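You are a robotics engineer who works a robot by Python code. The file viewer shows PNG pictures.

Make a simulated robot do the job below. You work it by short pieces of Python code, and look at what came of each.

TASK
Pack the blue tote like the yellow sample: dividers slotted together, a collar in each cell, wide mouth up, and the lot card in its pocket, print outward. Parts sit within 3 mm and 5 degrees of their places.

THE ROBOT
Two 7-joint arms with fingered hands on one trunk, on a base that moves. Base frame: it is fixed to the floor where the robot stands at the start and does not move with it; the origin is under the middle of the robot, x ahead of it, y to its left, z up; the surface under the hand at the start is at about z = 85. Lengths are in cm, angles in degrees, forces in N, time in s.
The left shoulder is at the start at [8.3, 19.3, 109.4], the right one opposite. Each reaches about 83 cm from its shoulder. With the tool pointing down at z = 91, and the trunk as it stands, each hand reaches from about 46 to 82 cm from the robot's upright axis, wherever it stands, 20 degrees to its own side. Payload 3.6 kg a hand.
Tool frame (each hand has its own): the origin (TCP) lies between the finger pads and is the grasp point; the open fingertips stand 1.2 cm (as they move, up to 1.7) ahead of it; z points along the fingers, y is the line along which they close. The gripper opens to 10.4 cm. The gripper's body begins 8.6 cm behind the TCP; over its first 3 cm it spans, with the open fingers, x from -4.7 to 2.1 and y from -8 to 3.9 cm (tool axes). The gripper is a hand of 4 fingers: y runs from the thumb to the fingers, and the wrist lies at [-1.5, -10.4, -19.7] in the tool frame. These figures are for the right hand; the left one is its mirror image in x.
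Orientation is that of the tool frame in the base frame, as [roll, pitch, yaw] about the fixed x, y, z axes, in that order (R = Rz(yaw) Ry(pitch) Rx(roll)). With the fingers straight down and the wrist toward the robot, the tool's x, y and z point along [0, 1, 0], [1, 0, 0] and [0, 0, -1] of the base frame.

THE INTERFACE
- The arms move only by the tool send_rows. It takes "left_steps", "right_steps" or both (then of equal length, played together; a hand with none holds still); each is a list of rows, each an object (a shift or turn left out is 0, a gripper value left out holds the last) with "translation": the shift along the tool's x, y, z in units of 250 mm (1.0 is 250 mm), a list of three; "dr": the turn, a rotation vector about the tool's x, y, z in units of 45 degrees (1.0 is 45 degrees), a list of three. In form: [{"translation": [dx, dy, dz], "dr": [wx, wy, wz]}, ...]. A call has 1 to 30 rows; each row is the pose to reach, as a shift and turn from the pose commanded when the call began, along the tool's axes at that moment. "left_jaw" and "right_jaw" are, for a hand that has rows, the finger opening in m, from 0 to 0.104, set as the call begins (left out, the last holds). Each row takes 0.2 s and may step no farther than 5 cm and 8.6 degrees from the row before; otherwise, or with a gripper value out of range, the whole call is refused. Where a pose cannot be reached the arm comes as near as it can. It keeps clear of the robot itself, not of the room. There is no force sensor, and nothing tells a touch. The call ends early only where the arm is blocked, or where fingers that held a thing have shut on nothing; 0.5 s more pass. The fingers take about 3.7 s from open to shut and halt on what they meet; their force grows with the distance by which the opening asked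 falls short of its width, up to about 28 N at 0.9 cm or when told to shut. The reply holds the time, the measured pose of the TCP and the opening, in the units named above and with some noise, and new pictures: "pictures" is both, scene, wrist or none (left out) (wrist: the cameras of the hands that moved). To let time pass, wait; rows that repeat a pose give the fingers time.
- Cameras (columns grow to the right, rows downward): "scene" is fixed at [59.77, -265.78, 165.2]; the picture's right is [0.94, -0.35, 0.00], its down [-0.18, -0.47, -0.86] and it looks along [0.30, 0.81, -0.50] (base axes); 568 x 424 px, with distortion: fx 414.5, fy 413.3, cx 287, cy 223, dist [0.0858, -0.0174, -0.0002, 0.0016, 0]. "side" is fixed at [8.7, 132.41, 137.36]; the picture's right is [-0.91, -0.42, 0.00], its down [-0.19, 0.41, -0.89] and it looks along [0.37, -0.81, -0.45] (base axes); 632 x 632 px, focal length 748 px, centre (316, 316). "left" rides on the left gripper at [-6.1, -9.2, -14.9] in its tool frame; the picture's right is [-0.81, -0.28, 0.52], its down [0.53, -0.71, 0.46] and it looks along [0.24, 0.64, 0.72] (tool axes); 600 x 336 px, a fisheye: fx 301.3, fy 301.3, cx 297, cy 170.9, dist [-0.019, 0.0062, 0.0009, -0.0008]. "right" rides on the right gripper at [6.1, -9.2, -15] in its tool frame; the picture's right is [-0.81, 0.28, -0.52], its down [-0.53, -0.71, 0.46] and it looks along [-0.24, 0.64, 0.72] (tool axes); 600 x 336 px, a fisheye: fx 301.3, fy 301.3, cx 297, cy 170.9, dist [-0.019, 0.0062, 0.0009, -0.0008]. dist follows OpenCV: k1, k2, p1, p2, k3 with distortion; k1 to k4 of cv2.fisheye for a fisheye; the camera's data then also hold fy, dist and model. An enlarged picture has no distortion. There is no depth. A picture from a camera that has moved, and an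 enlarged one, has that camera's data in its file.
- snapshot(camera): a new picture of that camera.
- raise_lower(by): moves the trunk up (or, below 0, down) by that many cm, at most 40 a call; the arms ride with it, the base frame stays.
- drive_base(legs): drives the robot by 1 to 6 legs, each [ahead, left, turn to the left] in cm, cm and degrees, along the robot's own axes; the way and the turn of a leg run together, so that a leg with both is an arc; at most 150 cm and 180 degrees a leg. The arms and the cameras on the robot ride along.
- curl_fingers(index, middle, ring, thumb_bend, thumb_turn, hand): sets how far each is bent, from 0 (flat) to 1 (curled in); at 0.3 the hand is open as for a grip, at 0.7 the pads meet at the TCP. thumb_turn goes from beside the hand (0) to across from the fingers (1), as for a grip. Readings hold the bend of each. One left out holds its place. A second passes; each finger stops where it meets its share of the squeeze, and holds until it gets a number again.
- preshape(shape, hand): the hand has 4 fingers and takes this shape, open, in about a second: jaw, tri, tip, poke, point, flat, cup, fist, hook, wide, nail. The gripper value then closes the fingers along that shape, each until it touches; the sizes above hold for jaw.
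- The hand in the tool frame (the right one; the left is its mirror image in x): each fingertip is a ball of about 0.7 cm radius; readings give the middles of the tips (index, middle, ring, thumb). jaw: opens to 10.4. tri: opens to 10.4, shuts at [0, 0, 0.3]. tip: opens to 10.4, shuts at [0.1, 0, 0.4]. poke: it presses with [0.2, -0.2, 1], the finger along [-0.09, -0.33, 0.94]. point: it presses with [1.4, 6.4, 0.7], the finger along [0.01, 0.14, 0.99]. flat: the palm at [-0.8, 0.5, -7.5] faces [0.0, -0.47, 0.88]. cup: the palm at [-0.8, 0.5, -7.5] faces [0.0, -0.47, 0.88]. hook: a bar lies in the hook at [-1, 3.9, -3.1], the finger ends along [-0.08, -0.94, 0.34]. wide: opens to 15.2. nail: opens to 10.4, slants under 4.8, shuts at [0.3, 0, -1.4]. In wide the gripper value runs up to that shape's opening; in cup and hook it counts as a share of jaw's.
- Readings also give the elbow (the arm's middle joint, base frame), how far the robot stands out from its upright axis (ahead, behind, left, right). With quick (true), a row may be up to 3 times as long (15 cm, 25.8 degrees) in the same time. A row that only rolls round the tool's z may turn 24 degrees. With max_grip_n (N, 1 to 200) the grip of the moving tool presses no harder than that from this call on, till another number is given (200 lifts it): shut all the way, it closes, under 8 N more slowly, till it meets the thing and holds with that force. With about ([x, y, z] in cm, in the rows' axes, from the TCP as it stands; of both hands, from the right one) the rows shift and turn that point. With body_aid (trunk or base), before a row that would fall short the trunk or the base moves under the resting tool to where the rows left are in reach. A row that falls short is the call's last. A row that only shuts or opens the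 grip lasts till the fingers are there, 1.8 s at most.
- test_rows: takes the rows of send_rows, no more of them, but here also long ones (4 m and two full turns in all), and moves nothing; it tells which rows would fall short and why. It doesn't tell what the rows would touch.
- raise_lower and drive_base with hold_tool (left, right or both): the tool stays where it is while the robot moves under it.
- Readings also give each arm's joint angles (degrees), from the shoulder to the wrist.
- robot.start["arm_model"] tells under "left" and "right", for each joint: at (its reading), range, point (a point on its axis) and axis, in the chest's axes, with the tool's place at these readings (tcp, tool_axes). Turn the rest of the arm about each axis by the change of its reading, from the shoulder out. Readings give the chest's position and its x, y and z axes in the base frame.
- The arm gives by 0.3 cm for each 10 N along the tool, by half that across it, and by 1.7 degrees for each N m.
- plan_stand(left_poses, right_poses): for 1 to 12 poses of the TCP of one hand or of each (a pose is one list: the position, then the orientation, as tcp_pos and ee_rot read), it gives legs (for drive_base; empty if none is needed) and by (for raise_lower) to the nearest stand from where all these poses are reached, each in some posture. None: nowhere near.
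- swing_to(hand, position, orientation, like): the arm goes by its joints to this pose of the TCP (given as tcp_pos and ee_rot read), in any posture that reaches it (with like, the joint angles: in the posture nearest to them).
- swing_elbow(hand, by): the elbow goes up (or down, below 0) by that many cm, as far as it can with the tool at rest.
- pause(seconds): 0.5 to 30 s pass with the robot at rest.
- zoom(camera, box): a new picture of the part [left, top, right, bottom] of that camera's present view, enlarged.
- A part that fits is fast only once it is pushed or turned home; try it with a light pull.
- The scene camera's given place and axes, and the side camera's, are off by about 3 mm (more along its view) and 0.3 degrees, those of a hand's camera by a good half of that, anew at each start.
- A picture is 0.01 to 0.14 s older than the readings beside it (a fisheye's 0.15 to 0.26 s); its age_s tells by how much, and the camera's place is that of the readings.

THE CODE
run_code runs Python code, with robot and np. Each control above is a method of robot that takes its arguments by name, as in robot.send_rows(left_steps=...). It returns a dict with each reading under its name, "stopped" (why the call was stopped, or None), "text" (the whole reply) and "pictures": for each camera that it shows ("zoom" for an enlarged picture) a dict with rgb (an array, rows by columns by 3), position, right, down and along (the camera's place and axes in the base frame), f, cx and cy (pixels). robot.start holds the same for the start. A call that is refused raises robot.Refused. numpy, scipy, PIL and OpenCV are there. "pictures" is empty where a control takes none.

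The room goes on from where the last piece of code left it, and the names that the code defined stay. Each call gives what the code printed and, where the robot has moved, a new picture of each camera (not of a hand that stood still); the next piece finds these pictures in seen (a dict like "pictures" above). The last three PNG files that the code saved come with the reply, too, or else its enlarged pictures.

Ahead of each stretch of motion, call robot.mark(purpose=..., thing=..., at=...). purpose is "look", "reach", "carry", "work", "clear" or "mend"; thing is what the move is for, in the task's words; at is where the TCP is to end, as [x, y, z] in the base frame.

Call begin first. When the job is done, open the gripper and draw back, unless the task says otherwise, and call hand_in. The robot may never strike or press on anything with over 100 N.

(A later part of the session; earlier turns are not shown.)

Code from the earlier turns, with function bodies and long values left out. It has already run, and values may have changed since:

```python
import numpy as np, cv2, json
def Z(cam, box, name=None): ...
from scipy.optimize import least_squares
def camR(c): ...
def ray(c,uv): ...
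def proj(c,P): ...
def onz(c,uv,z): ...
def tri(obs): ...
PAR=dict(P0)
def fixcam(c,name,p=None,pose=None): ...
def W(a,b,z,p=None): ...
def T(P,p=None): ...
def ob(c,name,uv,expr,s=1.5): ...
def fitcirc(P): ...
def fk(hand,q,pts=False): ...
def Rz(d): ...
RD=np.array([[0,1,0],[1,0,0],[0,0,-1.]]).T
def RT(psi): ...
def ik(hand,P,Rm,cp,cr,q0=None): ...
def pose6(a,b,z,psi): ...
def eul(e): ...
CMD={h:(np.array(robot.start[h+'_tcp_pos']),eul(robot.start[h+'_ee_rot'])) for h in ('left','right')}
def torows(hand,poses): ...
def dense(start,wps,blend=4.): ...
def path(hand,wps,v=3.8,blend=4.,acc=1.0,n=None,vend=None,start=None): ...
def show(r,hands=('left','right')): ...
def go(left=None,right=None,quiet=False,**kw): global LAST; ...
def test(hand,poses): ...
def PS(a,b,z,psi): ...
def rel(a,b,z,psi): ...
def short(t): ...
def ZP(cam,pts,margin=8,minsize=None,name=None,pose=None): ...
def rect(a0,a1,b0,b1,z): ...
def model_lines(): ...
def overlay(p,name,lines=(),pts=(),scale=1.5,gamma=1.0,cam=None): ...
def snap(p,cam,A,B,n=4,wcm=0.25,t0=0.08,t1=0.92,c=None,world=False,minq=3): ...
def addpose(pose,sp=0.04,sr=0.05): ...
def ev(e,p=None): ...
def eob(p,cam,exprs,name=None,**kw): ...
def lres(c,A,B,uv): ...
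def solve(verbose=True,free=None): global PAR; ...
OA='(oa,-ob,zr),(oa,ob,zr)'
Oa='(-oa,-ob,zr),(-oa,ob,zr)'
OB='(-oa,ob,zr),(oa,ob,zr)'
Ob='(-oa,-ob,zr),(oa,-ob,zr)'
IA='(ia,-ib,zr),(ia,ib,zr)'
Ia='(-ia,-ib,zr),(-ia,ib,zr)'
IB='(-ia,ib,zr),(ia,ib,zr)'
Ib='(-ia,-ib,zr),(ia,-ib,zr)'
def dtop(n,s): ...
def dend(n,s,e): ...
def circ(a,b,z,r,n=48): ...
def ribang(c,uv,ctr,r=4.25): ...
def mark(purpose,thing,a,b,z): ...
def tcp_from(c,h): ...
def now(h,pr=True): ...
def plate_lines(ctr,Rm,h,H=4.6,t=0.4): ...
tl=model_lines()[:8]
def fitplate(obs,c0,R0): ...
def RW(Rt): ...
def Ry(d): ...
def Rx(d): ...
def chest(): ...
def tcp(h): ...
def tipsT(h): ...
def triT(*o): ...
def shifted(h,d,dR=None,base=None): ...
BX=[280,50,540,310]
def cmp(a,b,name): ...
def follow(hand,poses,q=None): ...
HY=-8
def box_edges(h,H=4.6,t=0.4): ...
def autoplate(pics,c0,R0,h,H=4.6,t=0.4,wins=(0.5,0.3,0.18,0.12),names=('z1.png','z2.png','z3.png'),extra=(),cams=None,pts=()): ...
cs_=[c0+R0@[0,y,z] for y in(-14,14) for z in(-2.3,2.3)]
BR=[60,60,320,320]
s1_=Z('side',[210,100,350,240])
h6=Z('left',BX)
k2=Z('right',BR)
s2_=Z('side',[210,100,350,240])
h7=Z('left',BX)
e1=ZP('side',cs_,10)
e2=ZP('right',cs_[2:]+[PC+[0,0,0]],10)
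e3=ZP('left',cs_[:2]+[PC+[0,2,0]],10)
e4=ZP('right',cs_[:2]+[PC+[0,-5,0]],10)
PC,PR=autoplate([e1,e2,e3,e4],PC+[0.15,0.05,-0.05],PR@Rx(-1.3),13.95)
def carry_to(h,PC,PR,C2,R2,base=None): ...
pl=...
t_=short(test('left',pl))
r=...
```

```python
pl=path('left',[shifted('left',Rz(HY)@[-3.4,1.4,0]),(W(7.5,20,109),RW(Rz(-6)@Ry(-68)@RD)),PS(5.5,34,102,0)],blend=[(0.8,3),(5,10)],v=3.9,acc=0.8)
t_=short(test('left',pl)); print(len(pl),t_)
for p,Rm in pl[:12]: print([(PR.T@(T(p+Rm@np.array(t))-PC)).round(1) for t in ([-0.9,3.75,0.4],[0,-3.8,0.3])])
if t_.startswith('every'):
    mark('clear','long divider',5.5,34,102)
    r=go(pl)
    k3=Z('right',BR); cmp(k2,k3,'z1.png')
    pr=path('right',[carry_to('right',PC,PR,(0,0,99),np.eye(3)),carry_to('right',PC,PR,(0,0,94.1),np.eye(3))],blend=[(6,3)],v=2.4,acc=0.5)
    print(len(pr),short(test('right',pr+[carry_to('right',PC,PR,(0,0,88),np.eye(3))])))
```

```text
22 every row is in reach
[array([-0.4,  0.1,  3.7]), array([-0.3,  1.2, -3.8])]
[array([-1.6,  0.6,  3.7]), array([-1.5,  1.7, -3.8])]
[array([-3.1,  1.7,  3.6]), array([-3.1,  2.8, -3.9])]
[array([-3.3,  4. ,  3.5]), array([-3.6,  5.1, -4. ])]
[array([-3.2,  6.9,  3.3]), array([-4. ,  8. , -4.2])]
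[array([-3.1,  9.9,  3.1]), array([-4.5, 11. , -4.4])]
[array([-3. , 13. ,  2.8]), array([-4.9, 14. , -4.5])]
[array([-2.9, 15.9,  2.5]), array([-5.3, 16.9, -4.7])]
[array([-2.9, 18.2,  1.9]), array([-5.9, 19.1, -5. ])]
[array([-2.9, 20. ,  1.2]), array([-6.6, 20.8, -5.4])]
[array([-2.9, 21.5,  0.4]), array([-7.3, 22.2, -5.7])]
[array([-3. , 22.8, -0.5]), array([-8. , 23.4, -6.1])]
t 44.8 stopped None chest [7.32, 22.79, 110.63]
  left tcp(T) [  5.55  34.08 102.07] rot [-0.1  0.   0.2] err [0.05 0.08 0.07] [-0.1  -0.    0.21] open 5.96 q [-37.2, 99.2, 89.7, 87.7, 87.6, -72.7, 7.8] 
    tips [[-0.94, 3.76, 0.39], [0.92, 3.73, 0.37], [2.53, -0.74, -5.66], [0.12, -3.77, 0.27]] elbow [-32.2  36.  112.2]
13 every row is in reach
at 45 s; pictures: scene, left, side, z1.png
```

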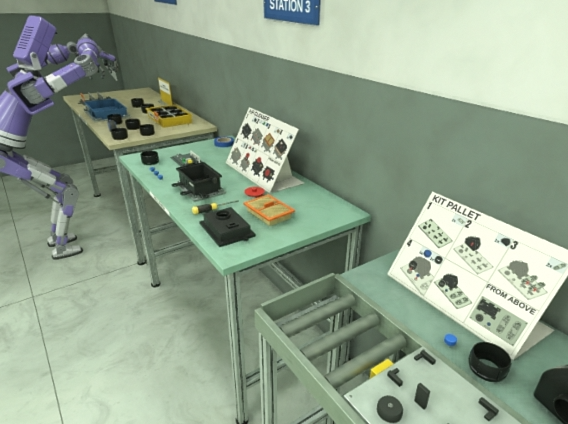

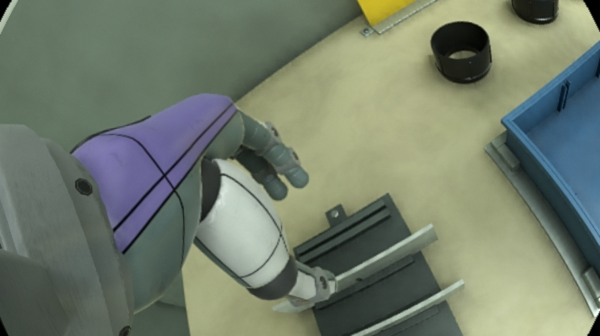

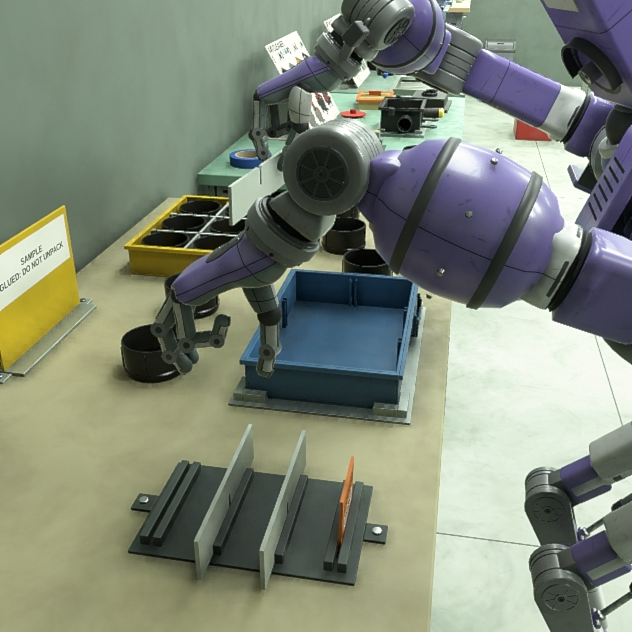

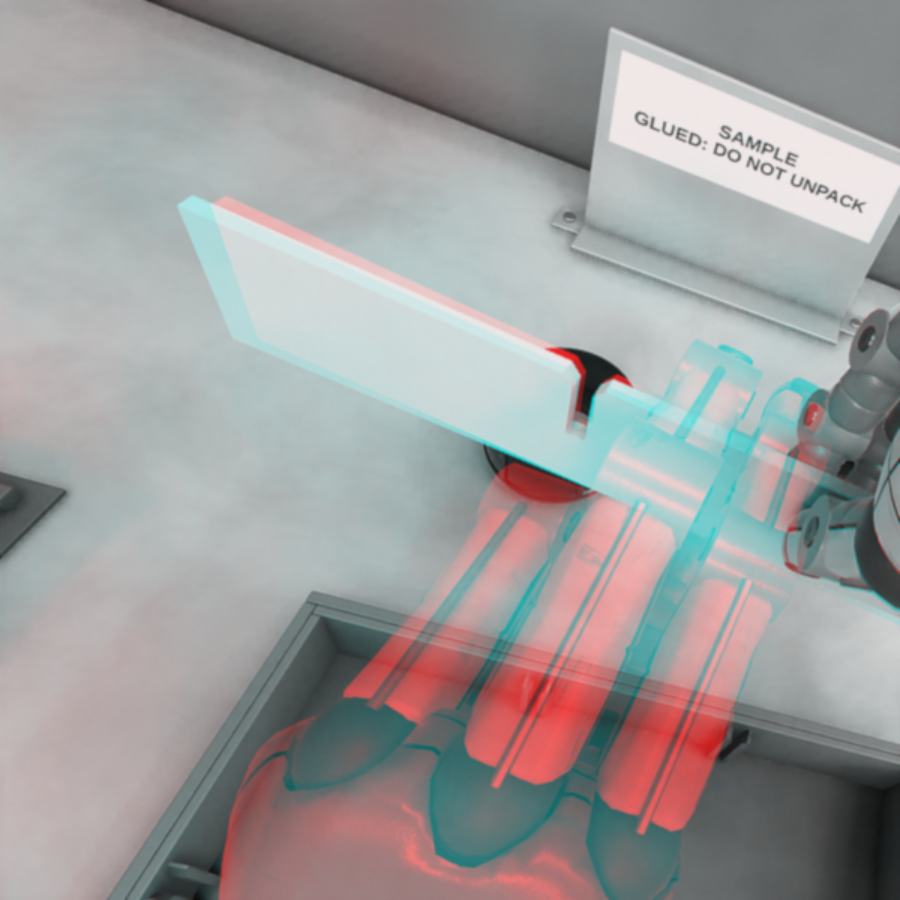

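```python
show(r,['right']); print(r['right_bend'])
e1=ZP('side',cs_,10); e2=ZP('right',cs_[2:]+[PC+[0,0,0]],10); e4=ZP('right',cs_[:2]+[PC+[0,-5,0]],10); e3=ZP('scene',cs_,5)
PC,PR=autoplate([e1,e2,e4,e3],PC,Rz(2)@PR@Rx(1.5),13.95,wins=(0.6,0.4,0.25,0.15,0.12))
```

```text
t 44.8 stopped None chest [7.32, 22.79, 110.63]
  right tcp(T) [  8.89  -1.64 111.69] rot [12.  -3.3 -7.6] err [0.06 0.15 0.07] [0.08 0.09 0.2 ] open 0.0 q [144.2, 4.1, -78.8, 79.0, 69.7, -90.5, 84.7] 
    tips [[0.98, 0.69, 0.42], [-0.89, 0.67, 0.5], [-2.45, -0.58, -6.4], [-0.04, -0.74, 0.31]] elbow [-10.9 -31.9 121.2]
[0.7, 0.69, 1.0, 0.7, 1.0]
ctr [  9.07   0.17 110.5 ] rot xyz [ 0.49 -0.53 -6.25] med res 0.01 153
at 45 s; pictures: z1.png, z2.png, z3.png
```

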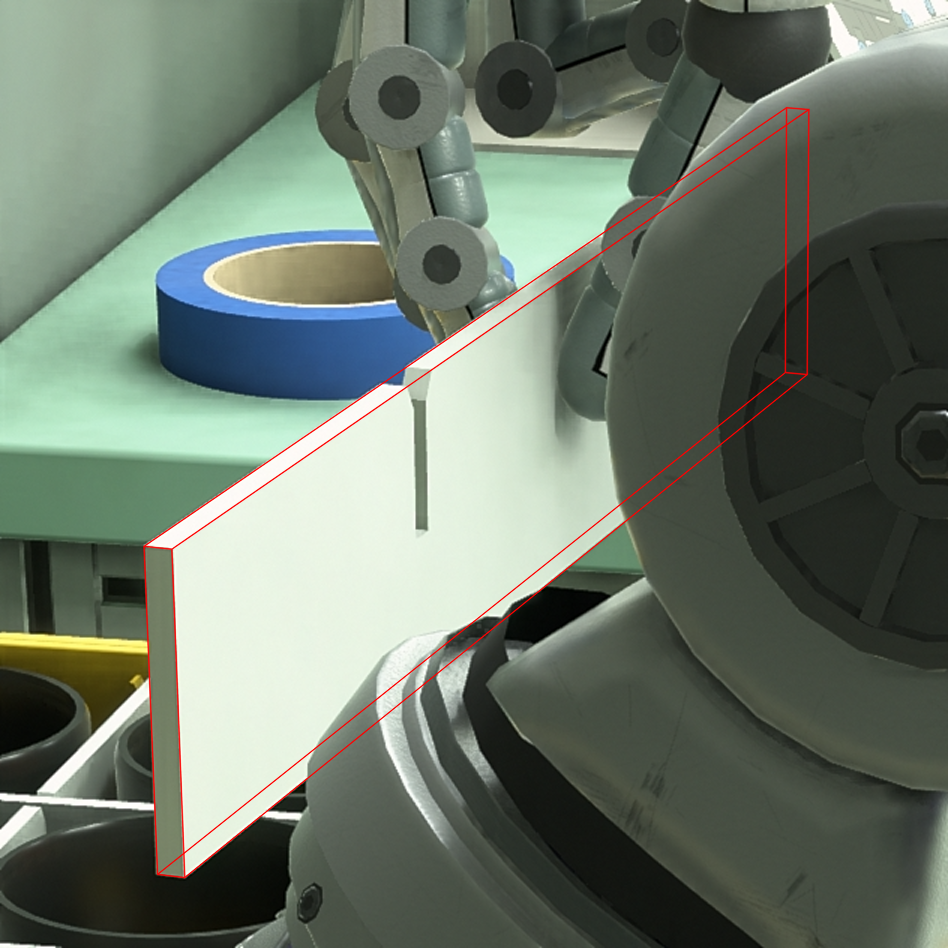

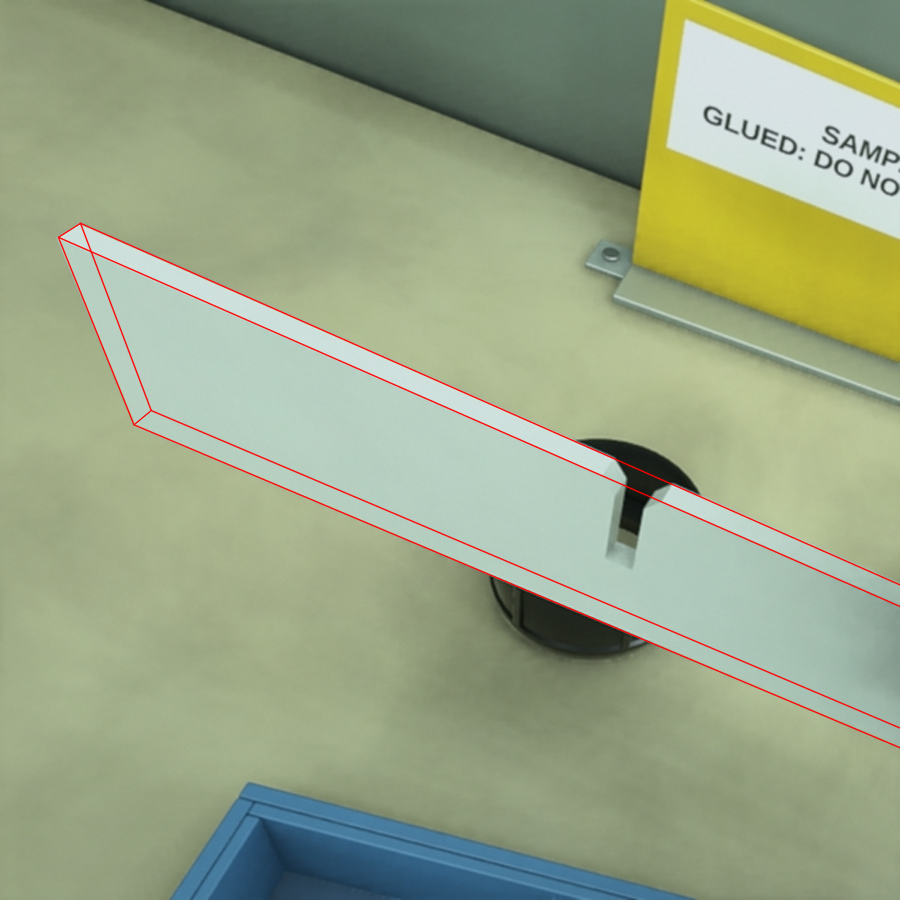

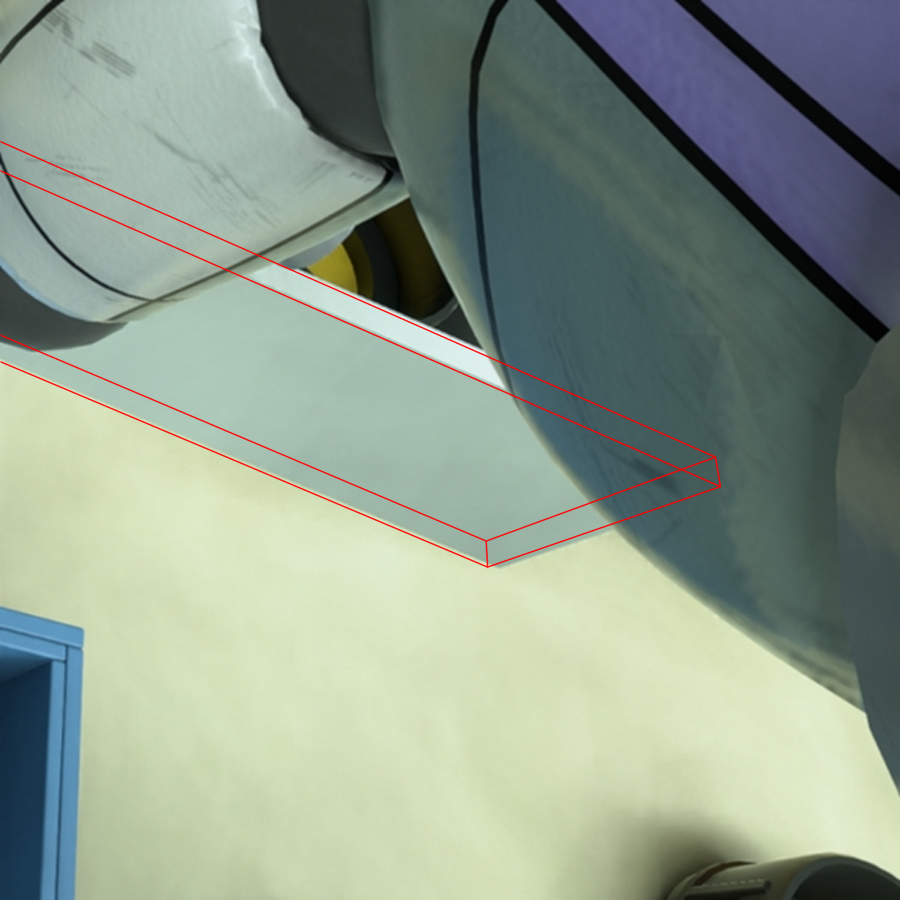

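```python
pr=path('right',[carry_to('right',PC,PR,(0,0,99),np.eye(3)),carry_to('right',PC,PR,(0,0,94.0),np.eye(3))],blend=[(6,3)],v=2.4,acc=0.5)
mark('carry','long divider',*T(carry_to('right',PC,PR,(0,0,88.15),np.eye(3))[0]))
r=go(right=pr)
k4=Z('right',BR); cmp(k3,k4,'z3.png')
PC=np.array([0,0,94.]);PR=np.eye(3)
e1=ZP('side',[(0,14,96.5),(0,-14,96.5),(0,14,89),(0,-14,87)],8); e2=ZP('right',[(0,14,96.5),(0,14,86),(0,0,96),(10,15,91),(-10,15,91)],3)
overlay(e1,'z1.png',plate_lines(PC,PR,13.95)+tl);overlay(e2,'z2.png',plate_lines(PC,PR,13.95)+tl)
```

```text
t 47.8 stopped None chest [7.35, 22.68, 110.49]
  right tcp(T) [ 0.1  -1.93 95.05] rot [11.4 -2.8 -1.7] err [ 0.11  0.03 -0.08] [-0.04  0.06 -0.15] open 0.0 q [131.0, 10.9, -89.7, 111.4, 56.8, -87.8, 106.6] 
    tips [[0.98, 0.69, 0.42], [-0.77, 0.72, 0.36], [-2.45, -0.58, -6.4], [-0.04, -0.74, 0.31]] elbow [ -9.1 -35.7 113.7]
at 48 s; pictures: scene, right, side, z3.png, z1.png, z2.png
```

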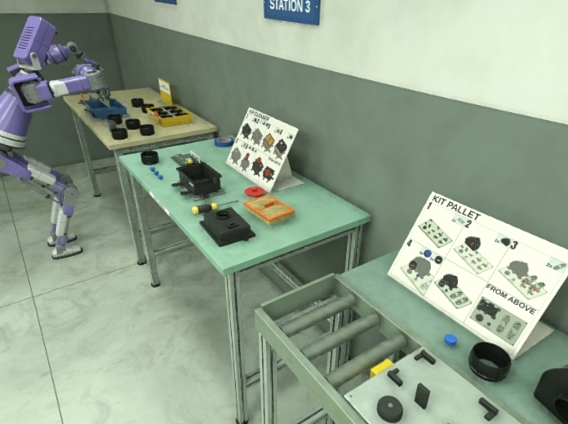

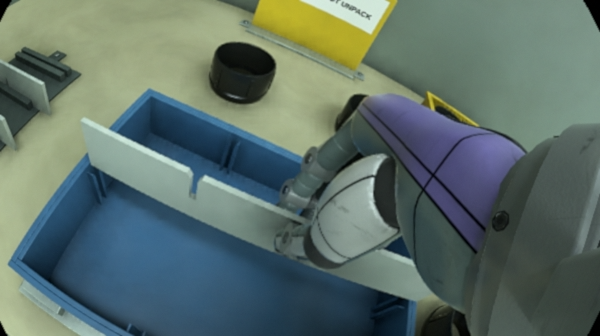

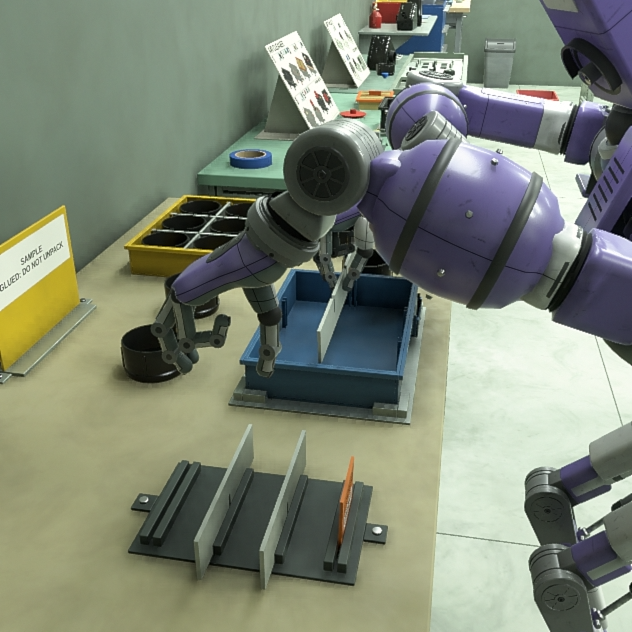

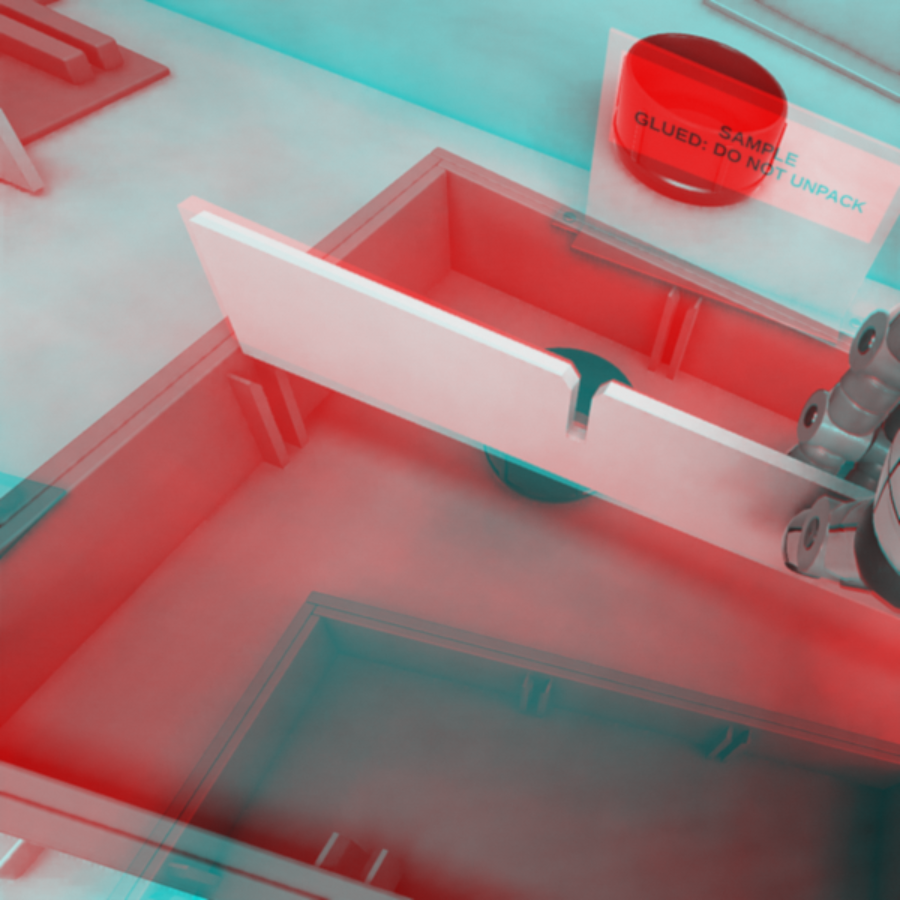

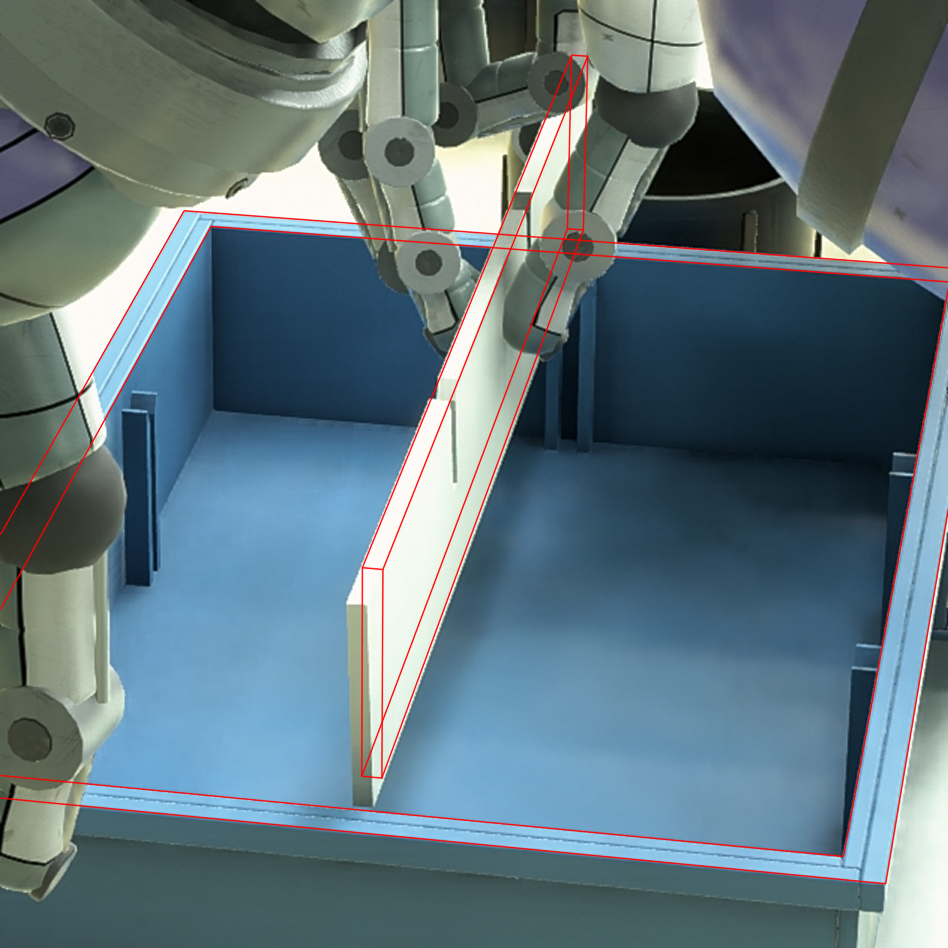

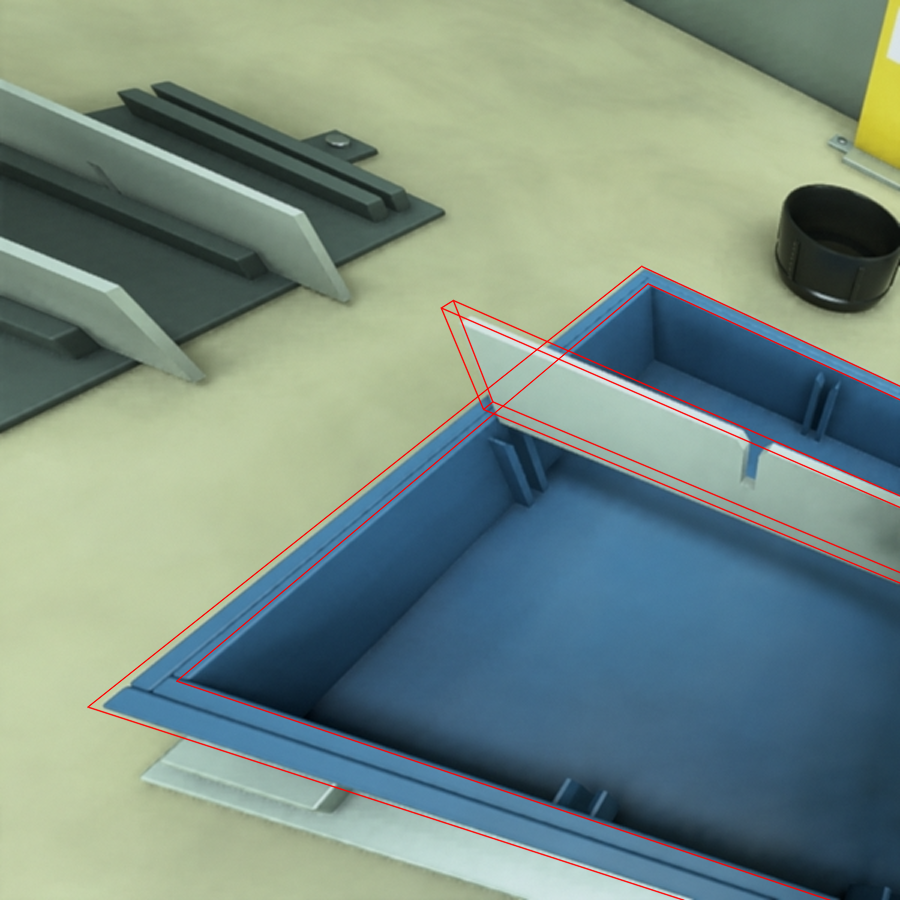

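```python
NP=[10]
def lres2(c,A,B,uv):
    a=W(*A)-c['position']; b=W(*B)-c['position']; l=camR(c)@np.cross(a,b)
    return ((uv[:,0]-c['cx'])*l[0]+(uv[:,1]-c['cy'])*l[1]+c['f']*l[2])/np.hypot(l[0],l[1])
def tote_edges(c):
    o=T(c['position']); p=PAR; E=[]
    for e,ok in ((OA,o[0]<p['oa']),(Oa,o[0]>-p['oa']),(OB,o[1]<p['ob']),(Ob,o[1]>-p['ob']),(IA,1),(Ia,1),(IB,1),(Ib,1),
                 ('(ia,ib,zr),(ia,ib,zf)',o[0]<9 and o[1]<14),('(ia,-ib,zr),(ia,-ib,zf)',o[0]<9 and o[1]>-14)):
        if ok: E.append(tuple(np.array(x,float) for x in ev(e)))
    return E
def loccam(pics,edges=None,wins=(0.3,0.2,0.12)):
    NP[0]+=1; ps=f'X{NP[0]}'; ks=[f'{ps}_{t}{i}' for t in 'pr' for i in range(3)]
    for k_ in ks: PAR[k_]=0.
    for p in pics: p['pose']=ps
    edges=edges or tote_edges(pics[0])
    for w in wins:
        M=[]
        for p in pics:
            for A,B in edges:
                s=snap(p,p['cam'],A,B,n=int(3+np.linalg.norm(np.array(A)-B)*0.7),wcm=w,t0=0.03,t1=0.97,minq=2)
                if s: M.append((p,A,B,np.array([x[0] for x in s]),np.array([x[1] for x in s])))
        def f(x):
            PAR.update(zip(ks,x)); cs={id(p):fixcam(p,p['cam']) for p in pics}
            return np.concatenate([lres2(cs[id(p)],A,B,uv)/sc for p,A,B,uv,sc in M]+[x*0.12]*3)
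        s=least_squares(f,[PAR[k_] for k_ in ks],loss='cauchy',f_scale=w/4); PAR.update(zip(ks,s.x))
    print('cam corr',s.x.round(2),'med',np.median(np.abs(s.fun)).round(3),len(s.fun)); return ps
def Zb(cam,box): p=Z(cam,box); p['cam']=cam; return p
ra=Zb('right',[60,70,300,310]); rb=Zb('right',[330,236,430,336]); rc=Zb('right',[5,170,170,335])
loccam([ra,rb,rc])
la=Zb('left',[490,90,600,260]); loccam([la])
PC,PR=autoplate([e1,ra,rb,la],PC+[0.05,0,-0.1],Rx(-2),13.95,wins=(0.5,0.3,0.2,0.12),extra=tl)
for y in (-13.95,13.95): print((PC+PR@[0,y,-2.3]).round(2),(PC+PR@[0,y,2.3]).round(2))
```

```text
cam corr [-0.04 -0.03 -0.09 -0.   -0.1   0.11] med 0.006 124
cam corr [ 0.17 -0.24 -0.1   0.    0.08 -0.08] med 0.009 43
ctr [ 0.04  0.05 93.83] rot xyz [-2.43  1.53 -0.9 ] med res 0.003 113
[ -0.23 -13.98  92.12] [ -0.1  -13.79  96.72]
[ 0.18 13.89 90.94] [ 0.31 14.08 95.53]
at 48 s; pictures: z1.png, z2.png, z3.png
```

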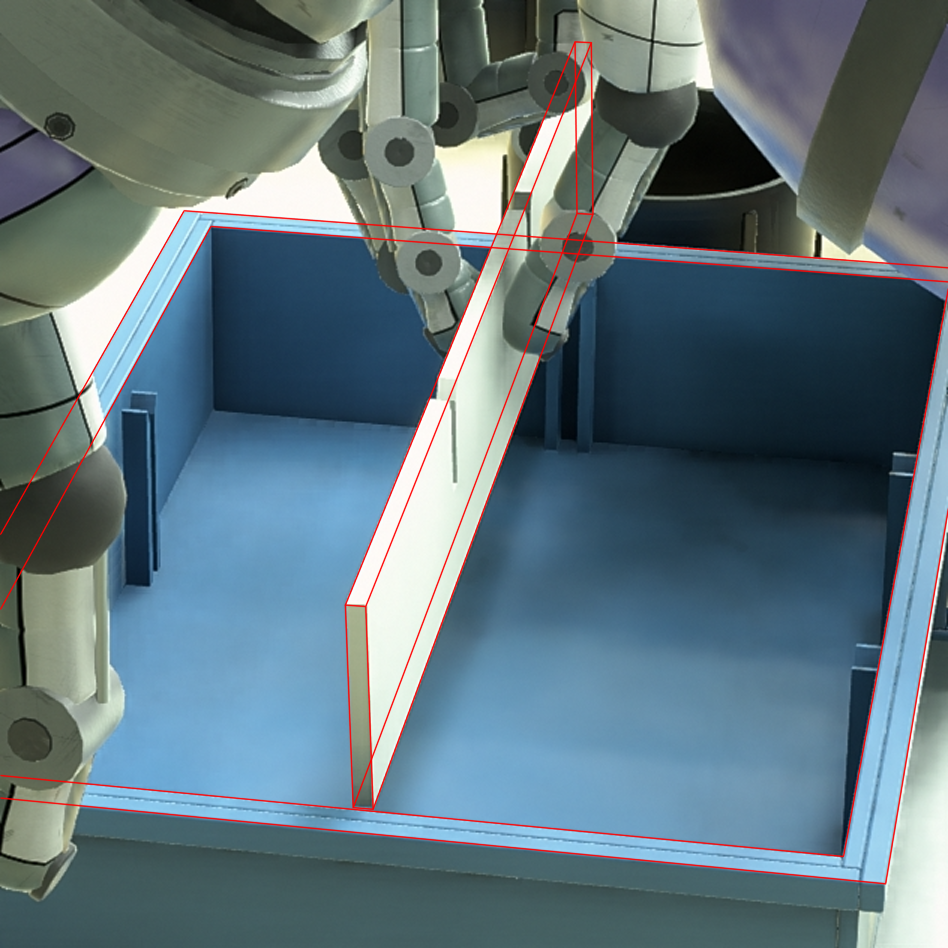

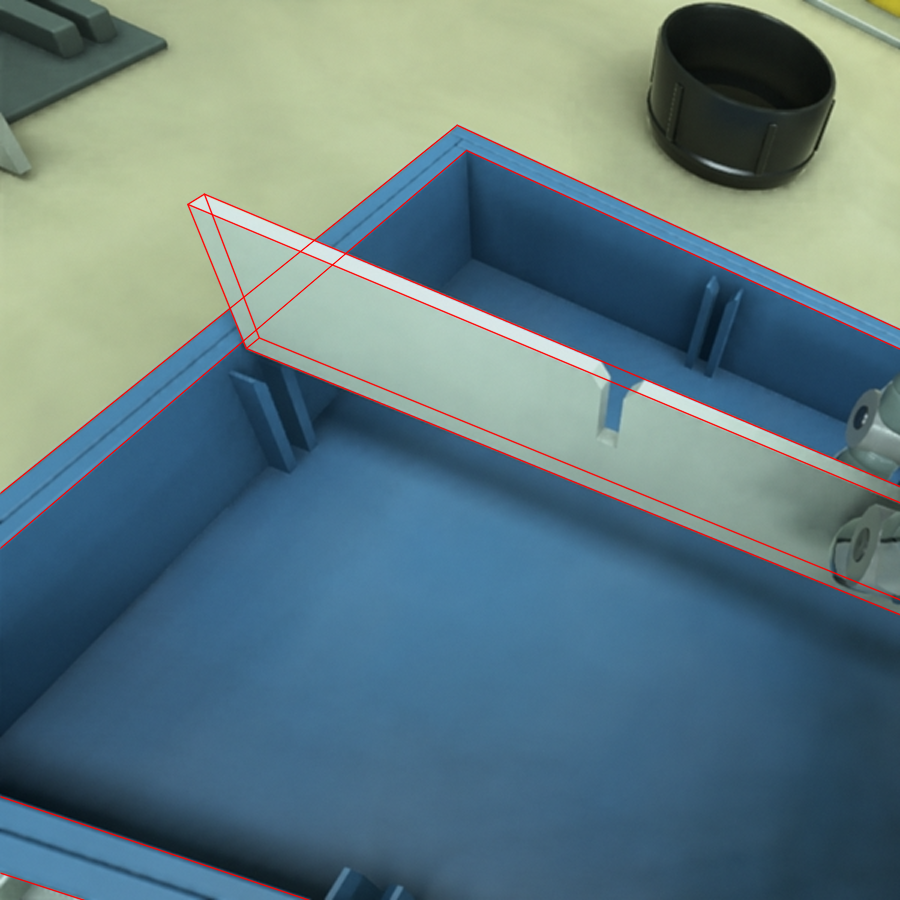

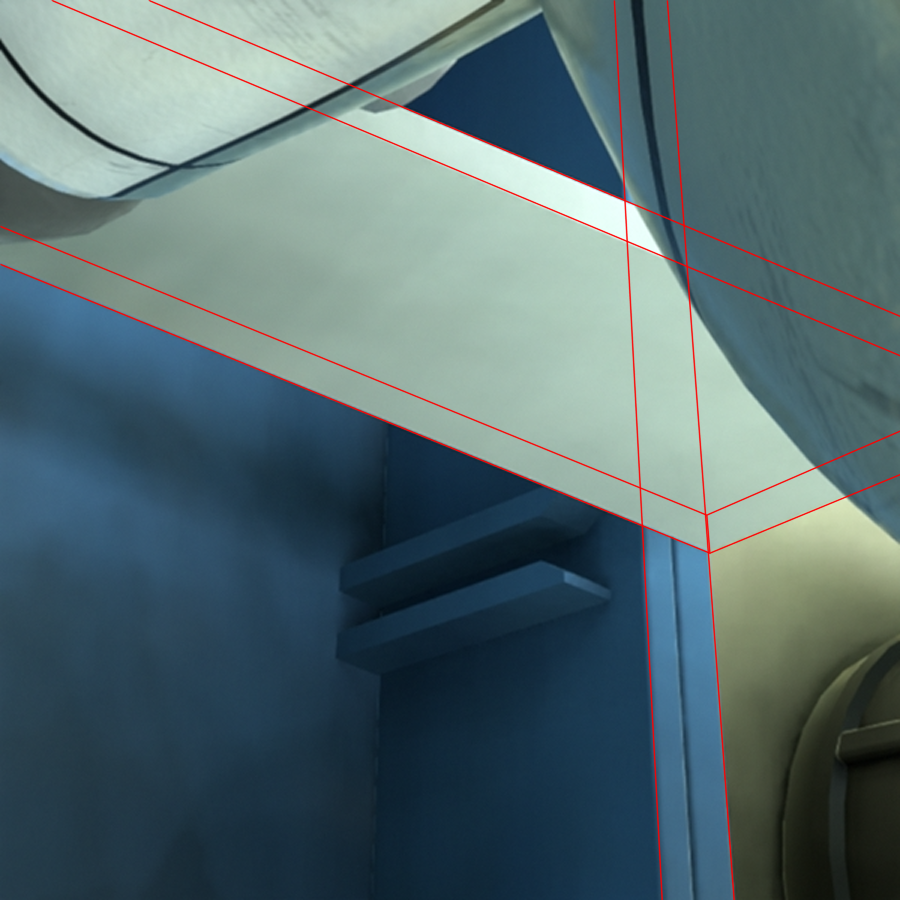

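```python
def measL(C,Rm,names=('z1.png','z2.png','z3.png')):
    e1=ZP('side',[(0,14,C[2]+2.5),(0,-14,C[2]+2.5),(0,14,89),(0,-14,87)],8)
    ra=Zb('right',[50,50,300,300]); rb=Zb('right',[340,236,440,336]); rc=Zb('right',[5,170,170,335]); loccam([ra,rb,rc])
    C,Rm=autoplate([e1,ra,rb],C,Rm,13.95,wins=(0.5,0.3,0.2,0.12),extra=tl,names=names)
    for y in (-13.95,13.95): print((C+Rm@[0,y,-2.3]).round(2),(C+Rm@[0,y,2.3]).round(2))
    return C,Rm
C2=np.array([0,0.03,92.9]);R2=Rx(-0.6)
r=go(right=path('right',[carry_to('right',PC,PR,C2,R2)],n=4,acc=0.3))
PC,PR=measL(C2,R2)
```

```text
t 49.1 stopped None chest [7.35, 22.69, 110.49]
  right tcp(T) [-0.25 -1.92 94.05] rot [13.3 -4.1 -0.9] err [-0.19  0.11 -0.09] [ 0.03  0.32 -0.1 ] open 0.0 q [129.3, 12.3, -90.7, 114.3, 52.8, -86.3, 108.6] 
    tips [[0.98, 0.69, 0.42], [-0.77, 0.72, 0.36], [-2.45, -0.58, -6.4], [-0.04, -0.74, 0.31]] elbow [ -9.3 -36.4 112.7]
cam corr [-0.11 -0.03  0.02  0.07 -0.1   0.16] med 0.008 111
ctr [-0.22  0.05 92.96] rot xyz [-0.39  0.16  0.06] med res 0.006 102
[ -0.21 -13.92  90.76] [ -0.2  -13.89  95.36]
[-0.24 13.98 90.56] [-0.23 14.01 95.16]
at 49 s; pictures: scene, right, side, z1.png, z2.png, z3.png
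```

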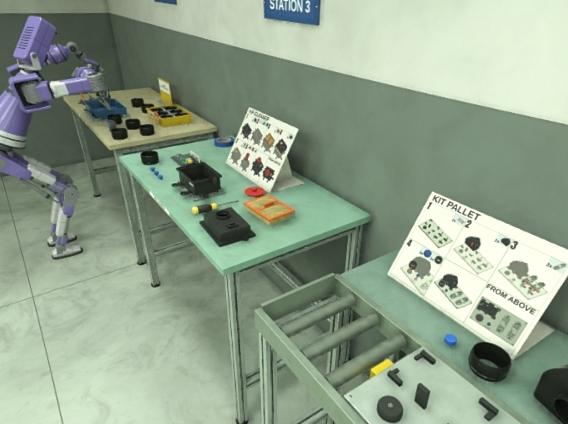

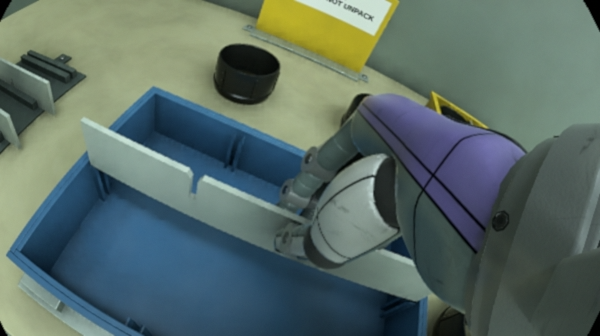

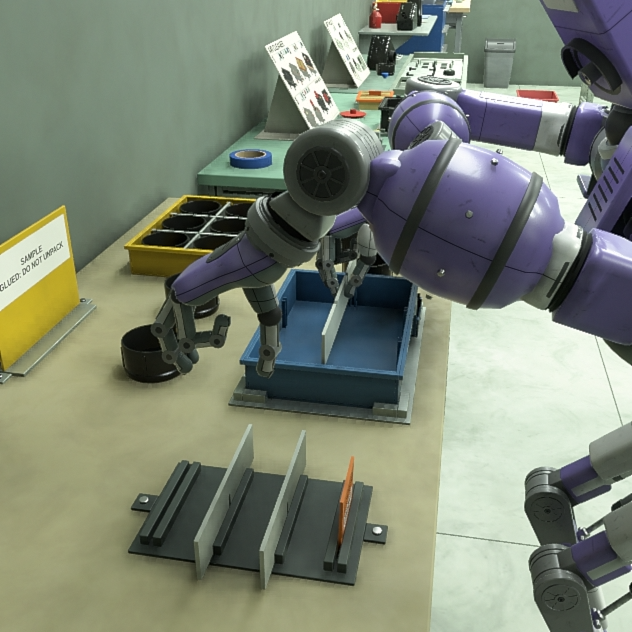

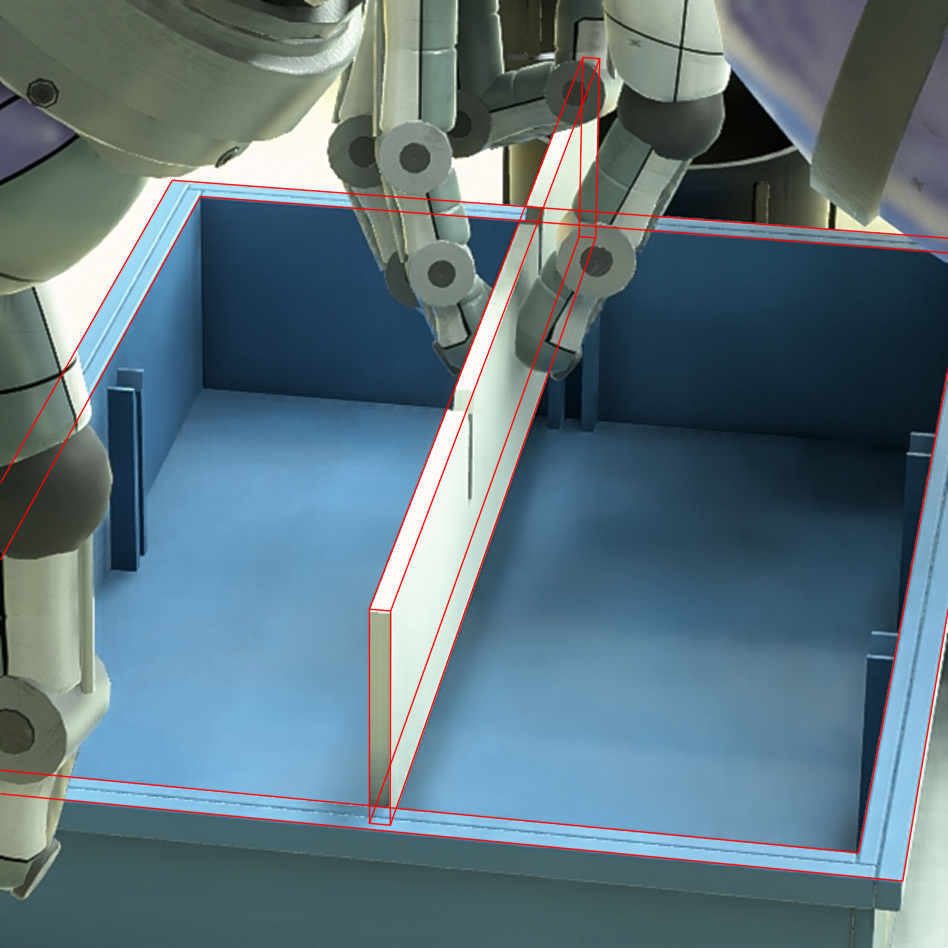

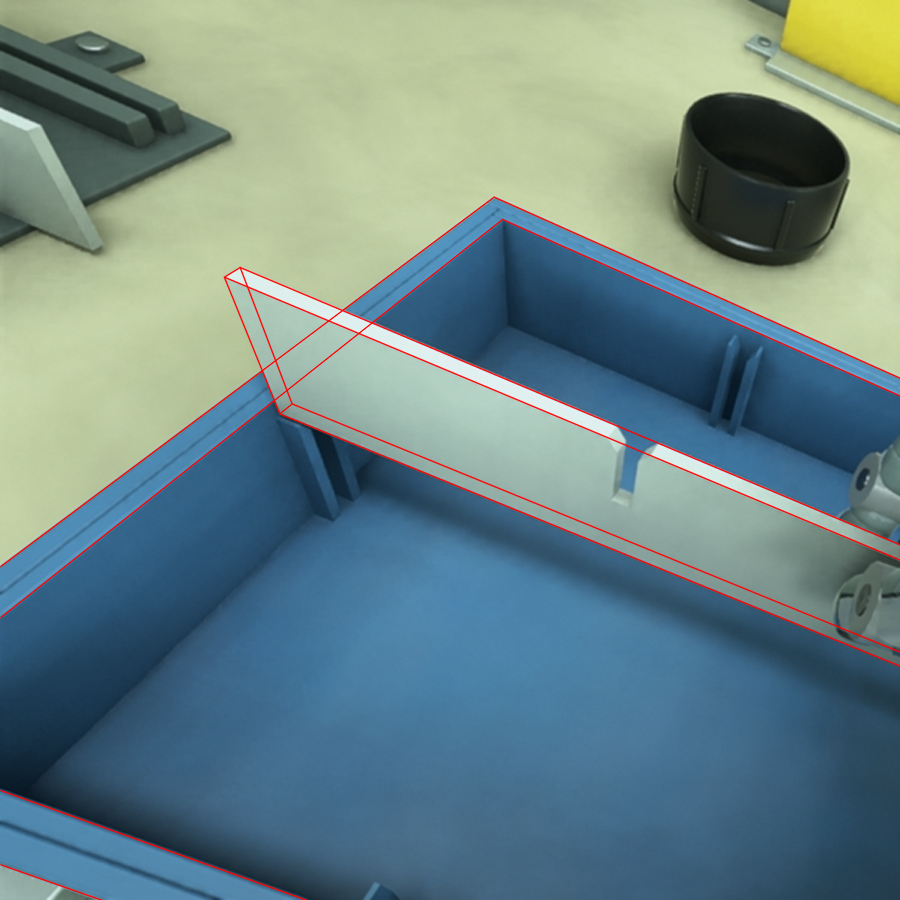

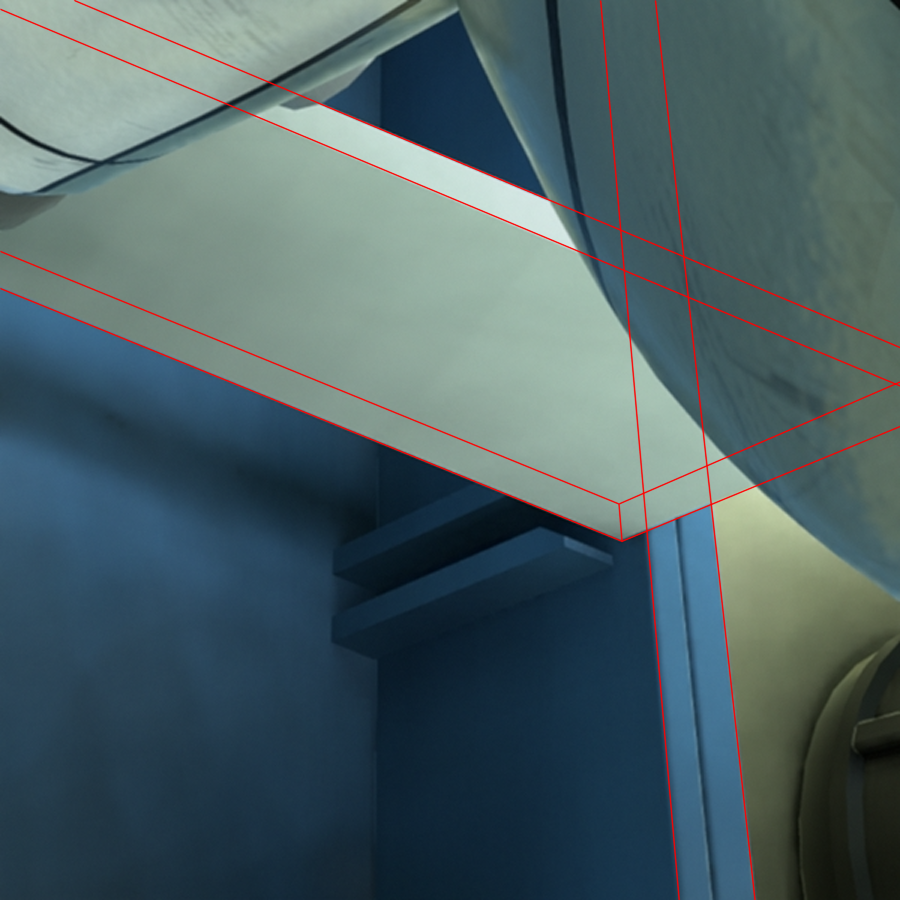

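```python
C2=np.array([0,0.02,91.3]);R2=Rx(-0.2)
r=go(right=path('right',[carry_to('right',PC,PR,[0,0.03,92.8],R2),carry_to('right',PC,PR,C2,R2)],blend=0.1,n=5,acc=0.25))
PC,PR=measL(C2,R2,names=('z1.png','z2.png',None))
```

```text
t 50.4 stopped None chest [7.35, 22.68, 110.49]
  right tcp(T) [ 0.12 -1.91 92.45] rot [13.3 -4.1 -0.9] err [-0.04  0.15 -0.02] [-0.16  0.48 -0.04] open 0.0 q [127.4, 12.4, -92.1, 114.0, 50.3, -85.4, 108.9] 
    tips [[0.98, 0.69, 0.42], [-0.77, 0.72, 0.36], [-2.45, -0.58, -6.4], [-0.04, -0.74, 0.31]] elbow [ -9.2 -36.5 111.6]
cam corr [-0.15 -0.22  0.07  0.07 -0.1   0.1 ] med 0.008 104
ctr [ 0.03 -0.41 91.38] rot xyz [1.54 0.79 1.18] med res 0.02 105
[  0.28 -14.29  88.7 ] [  0.35 -14.41  93.3 ]
[-0.28 13.59 89.45] [-0.22 13.47 94.05]
at 50 s; pictures: scene, right, side, z1.png, z2.png
```

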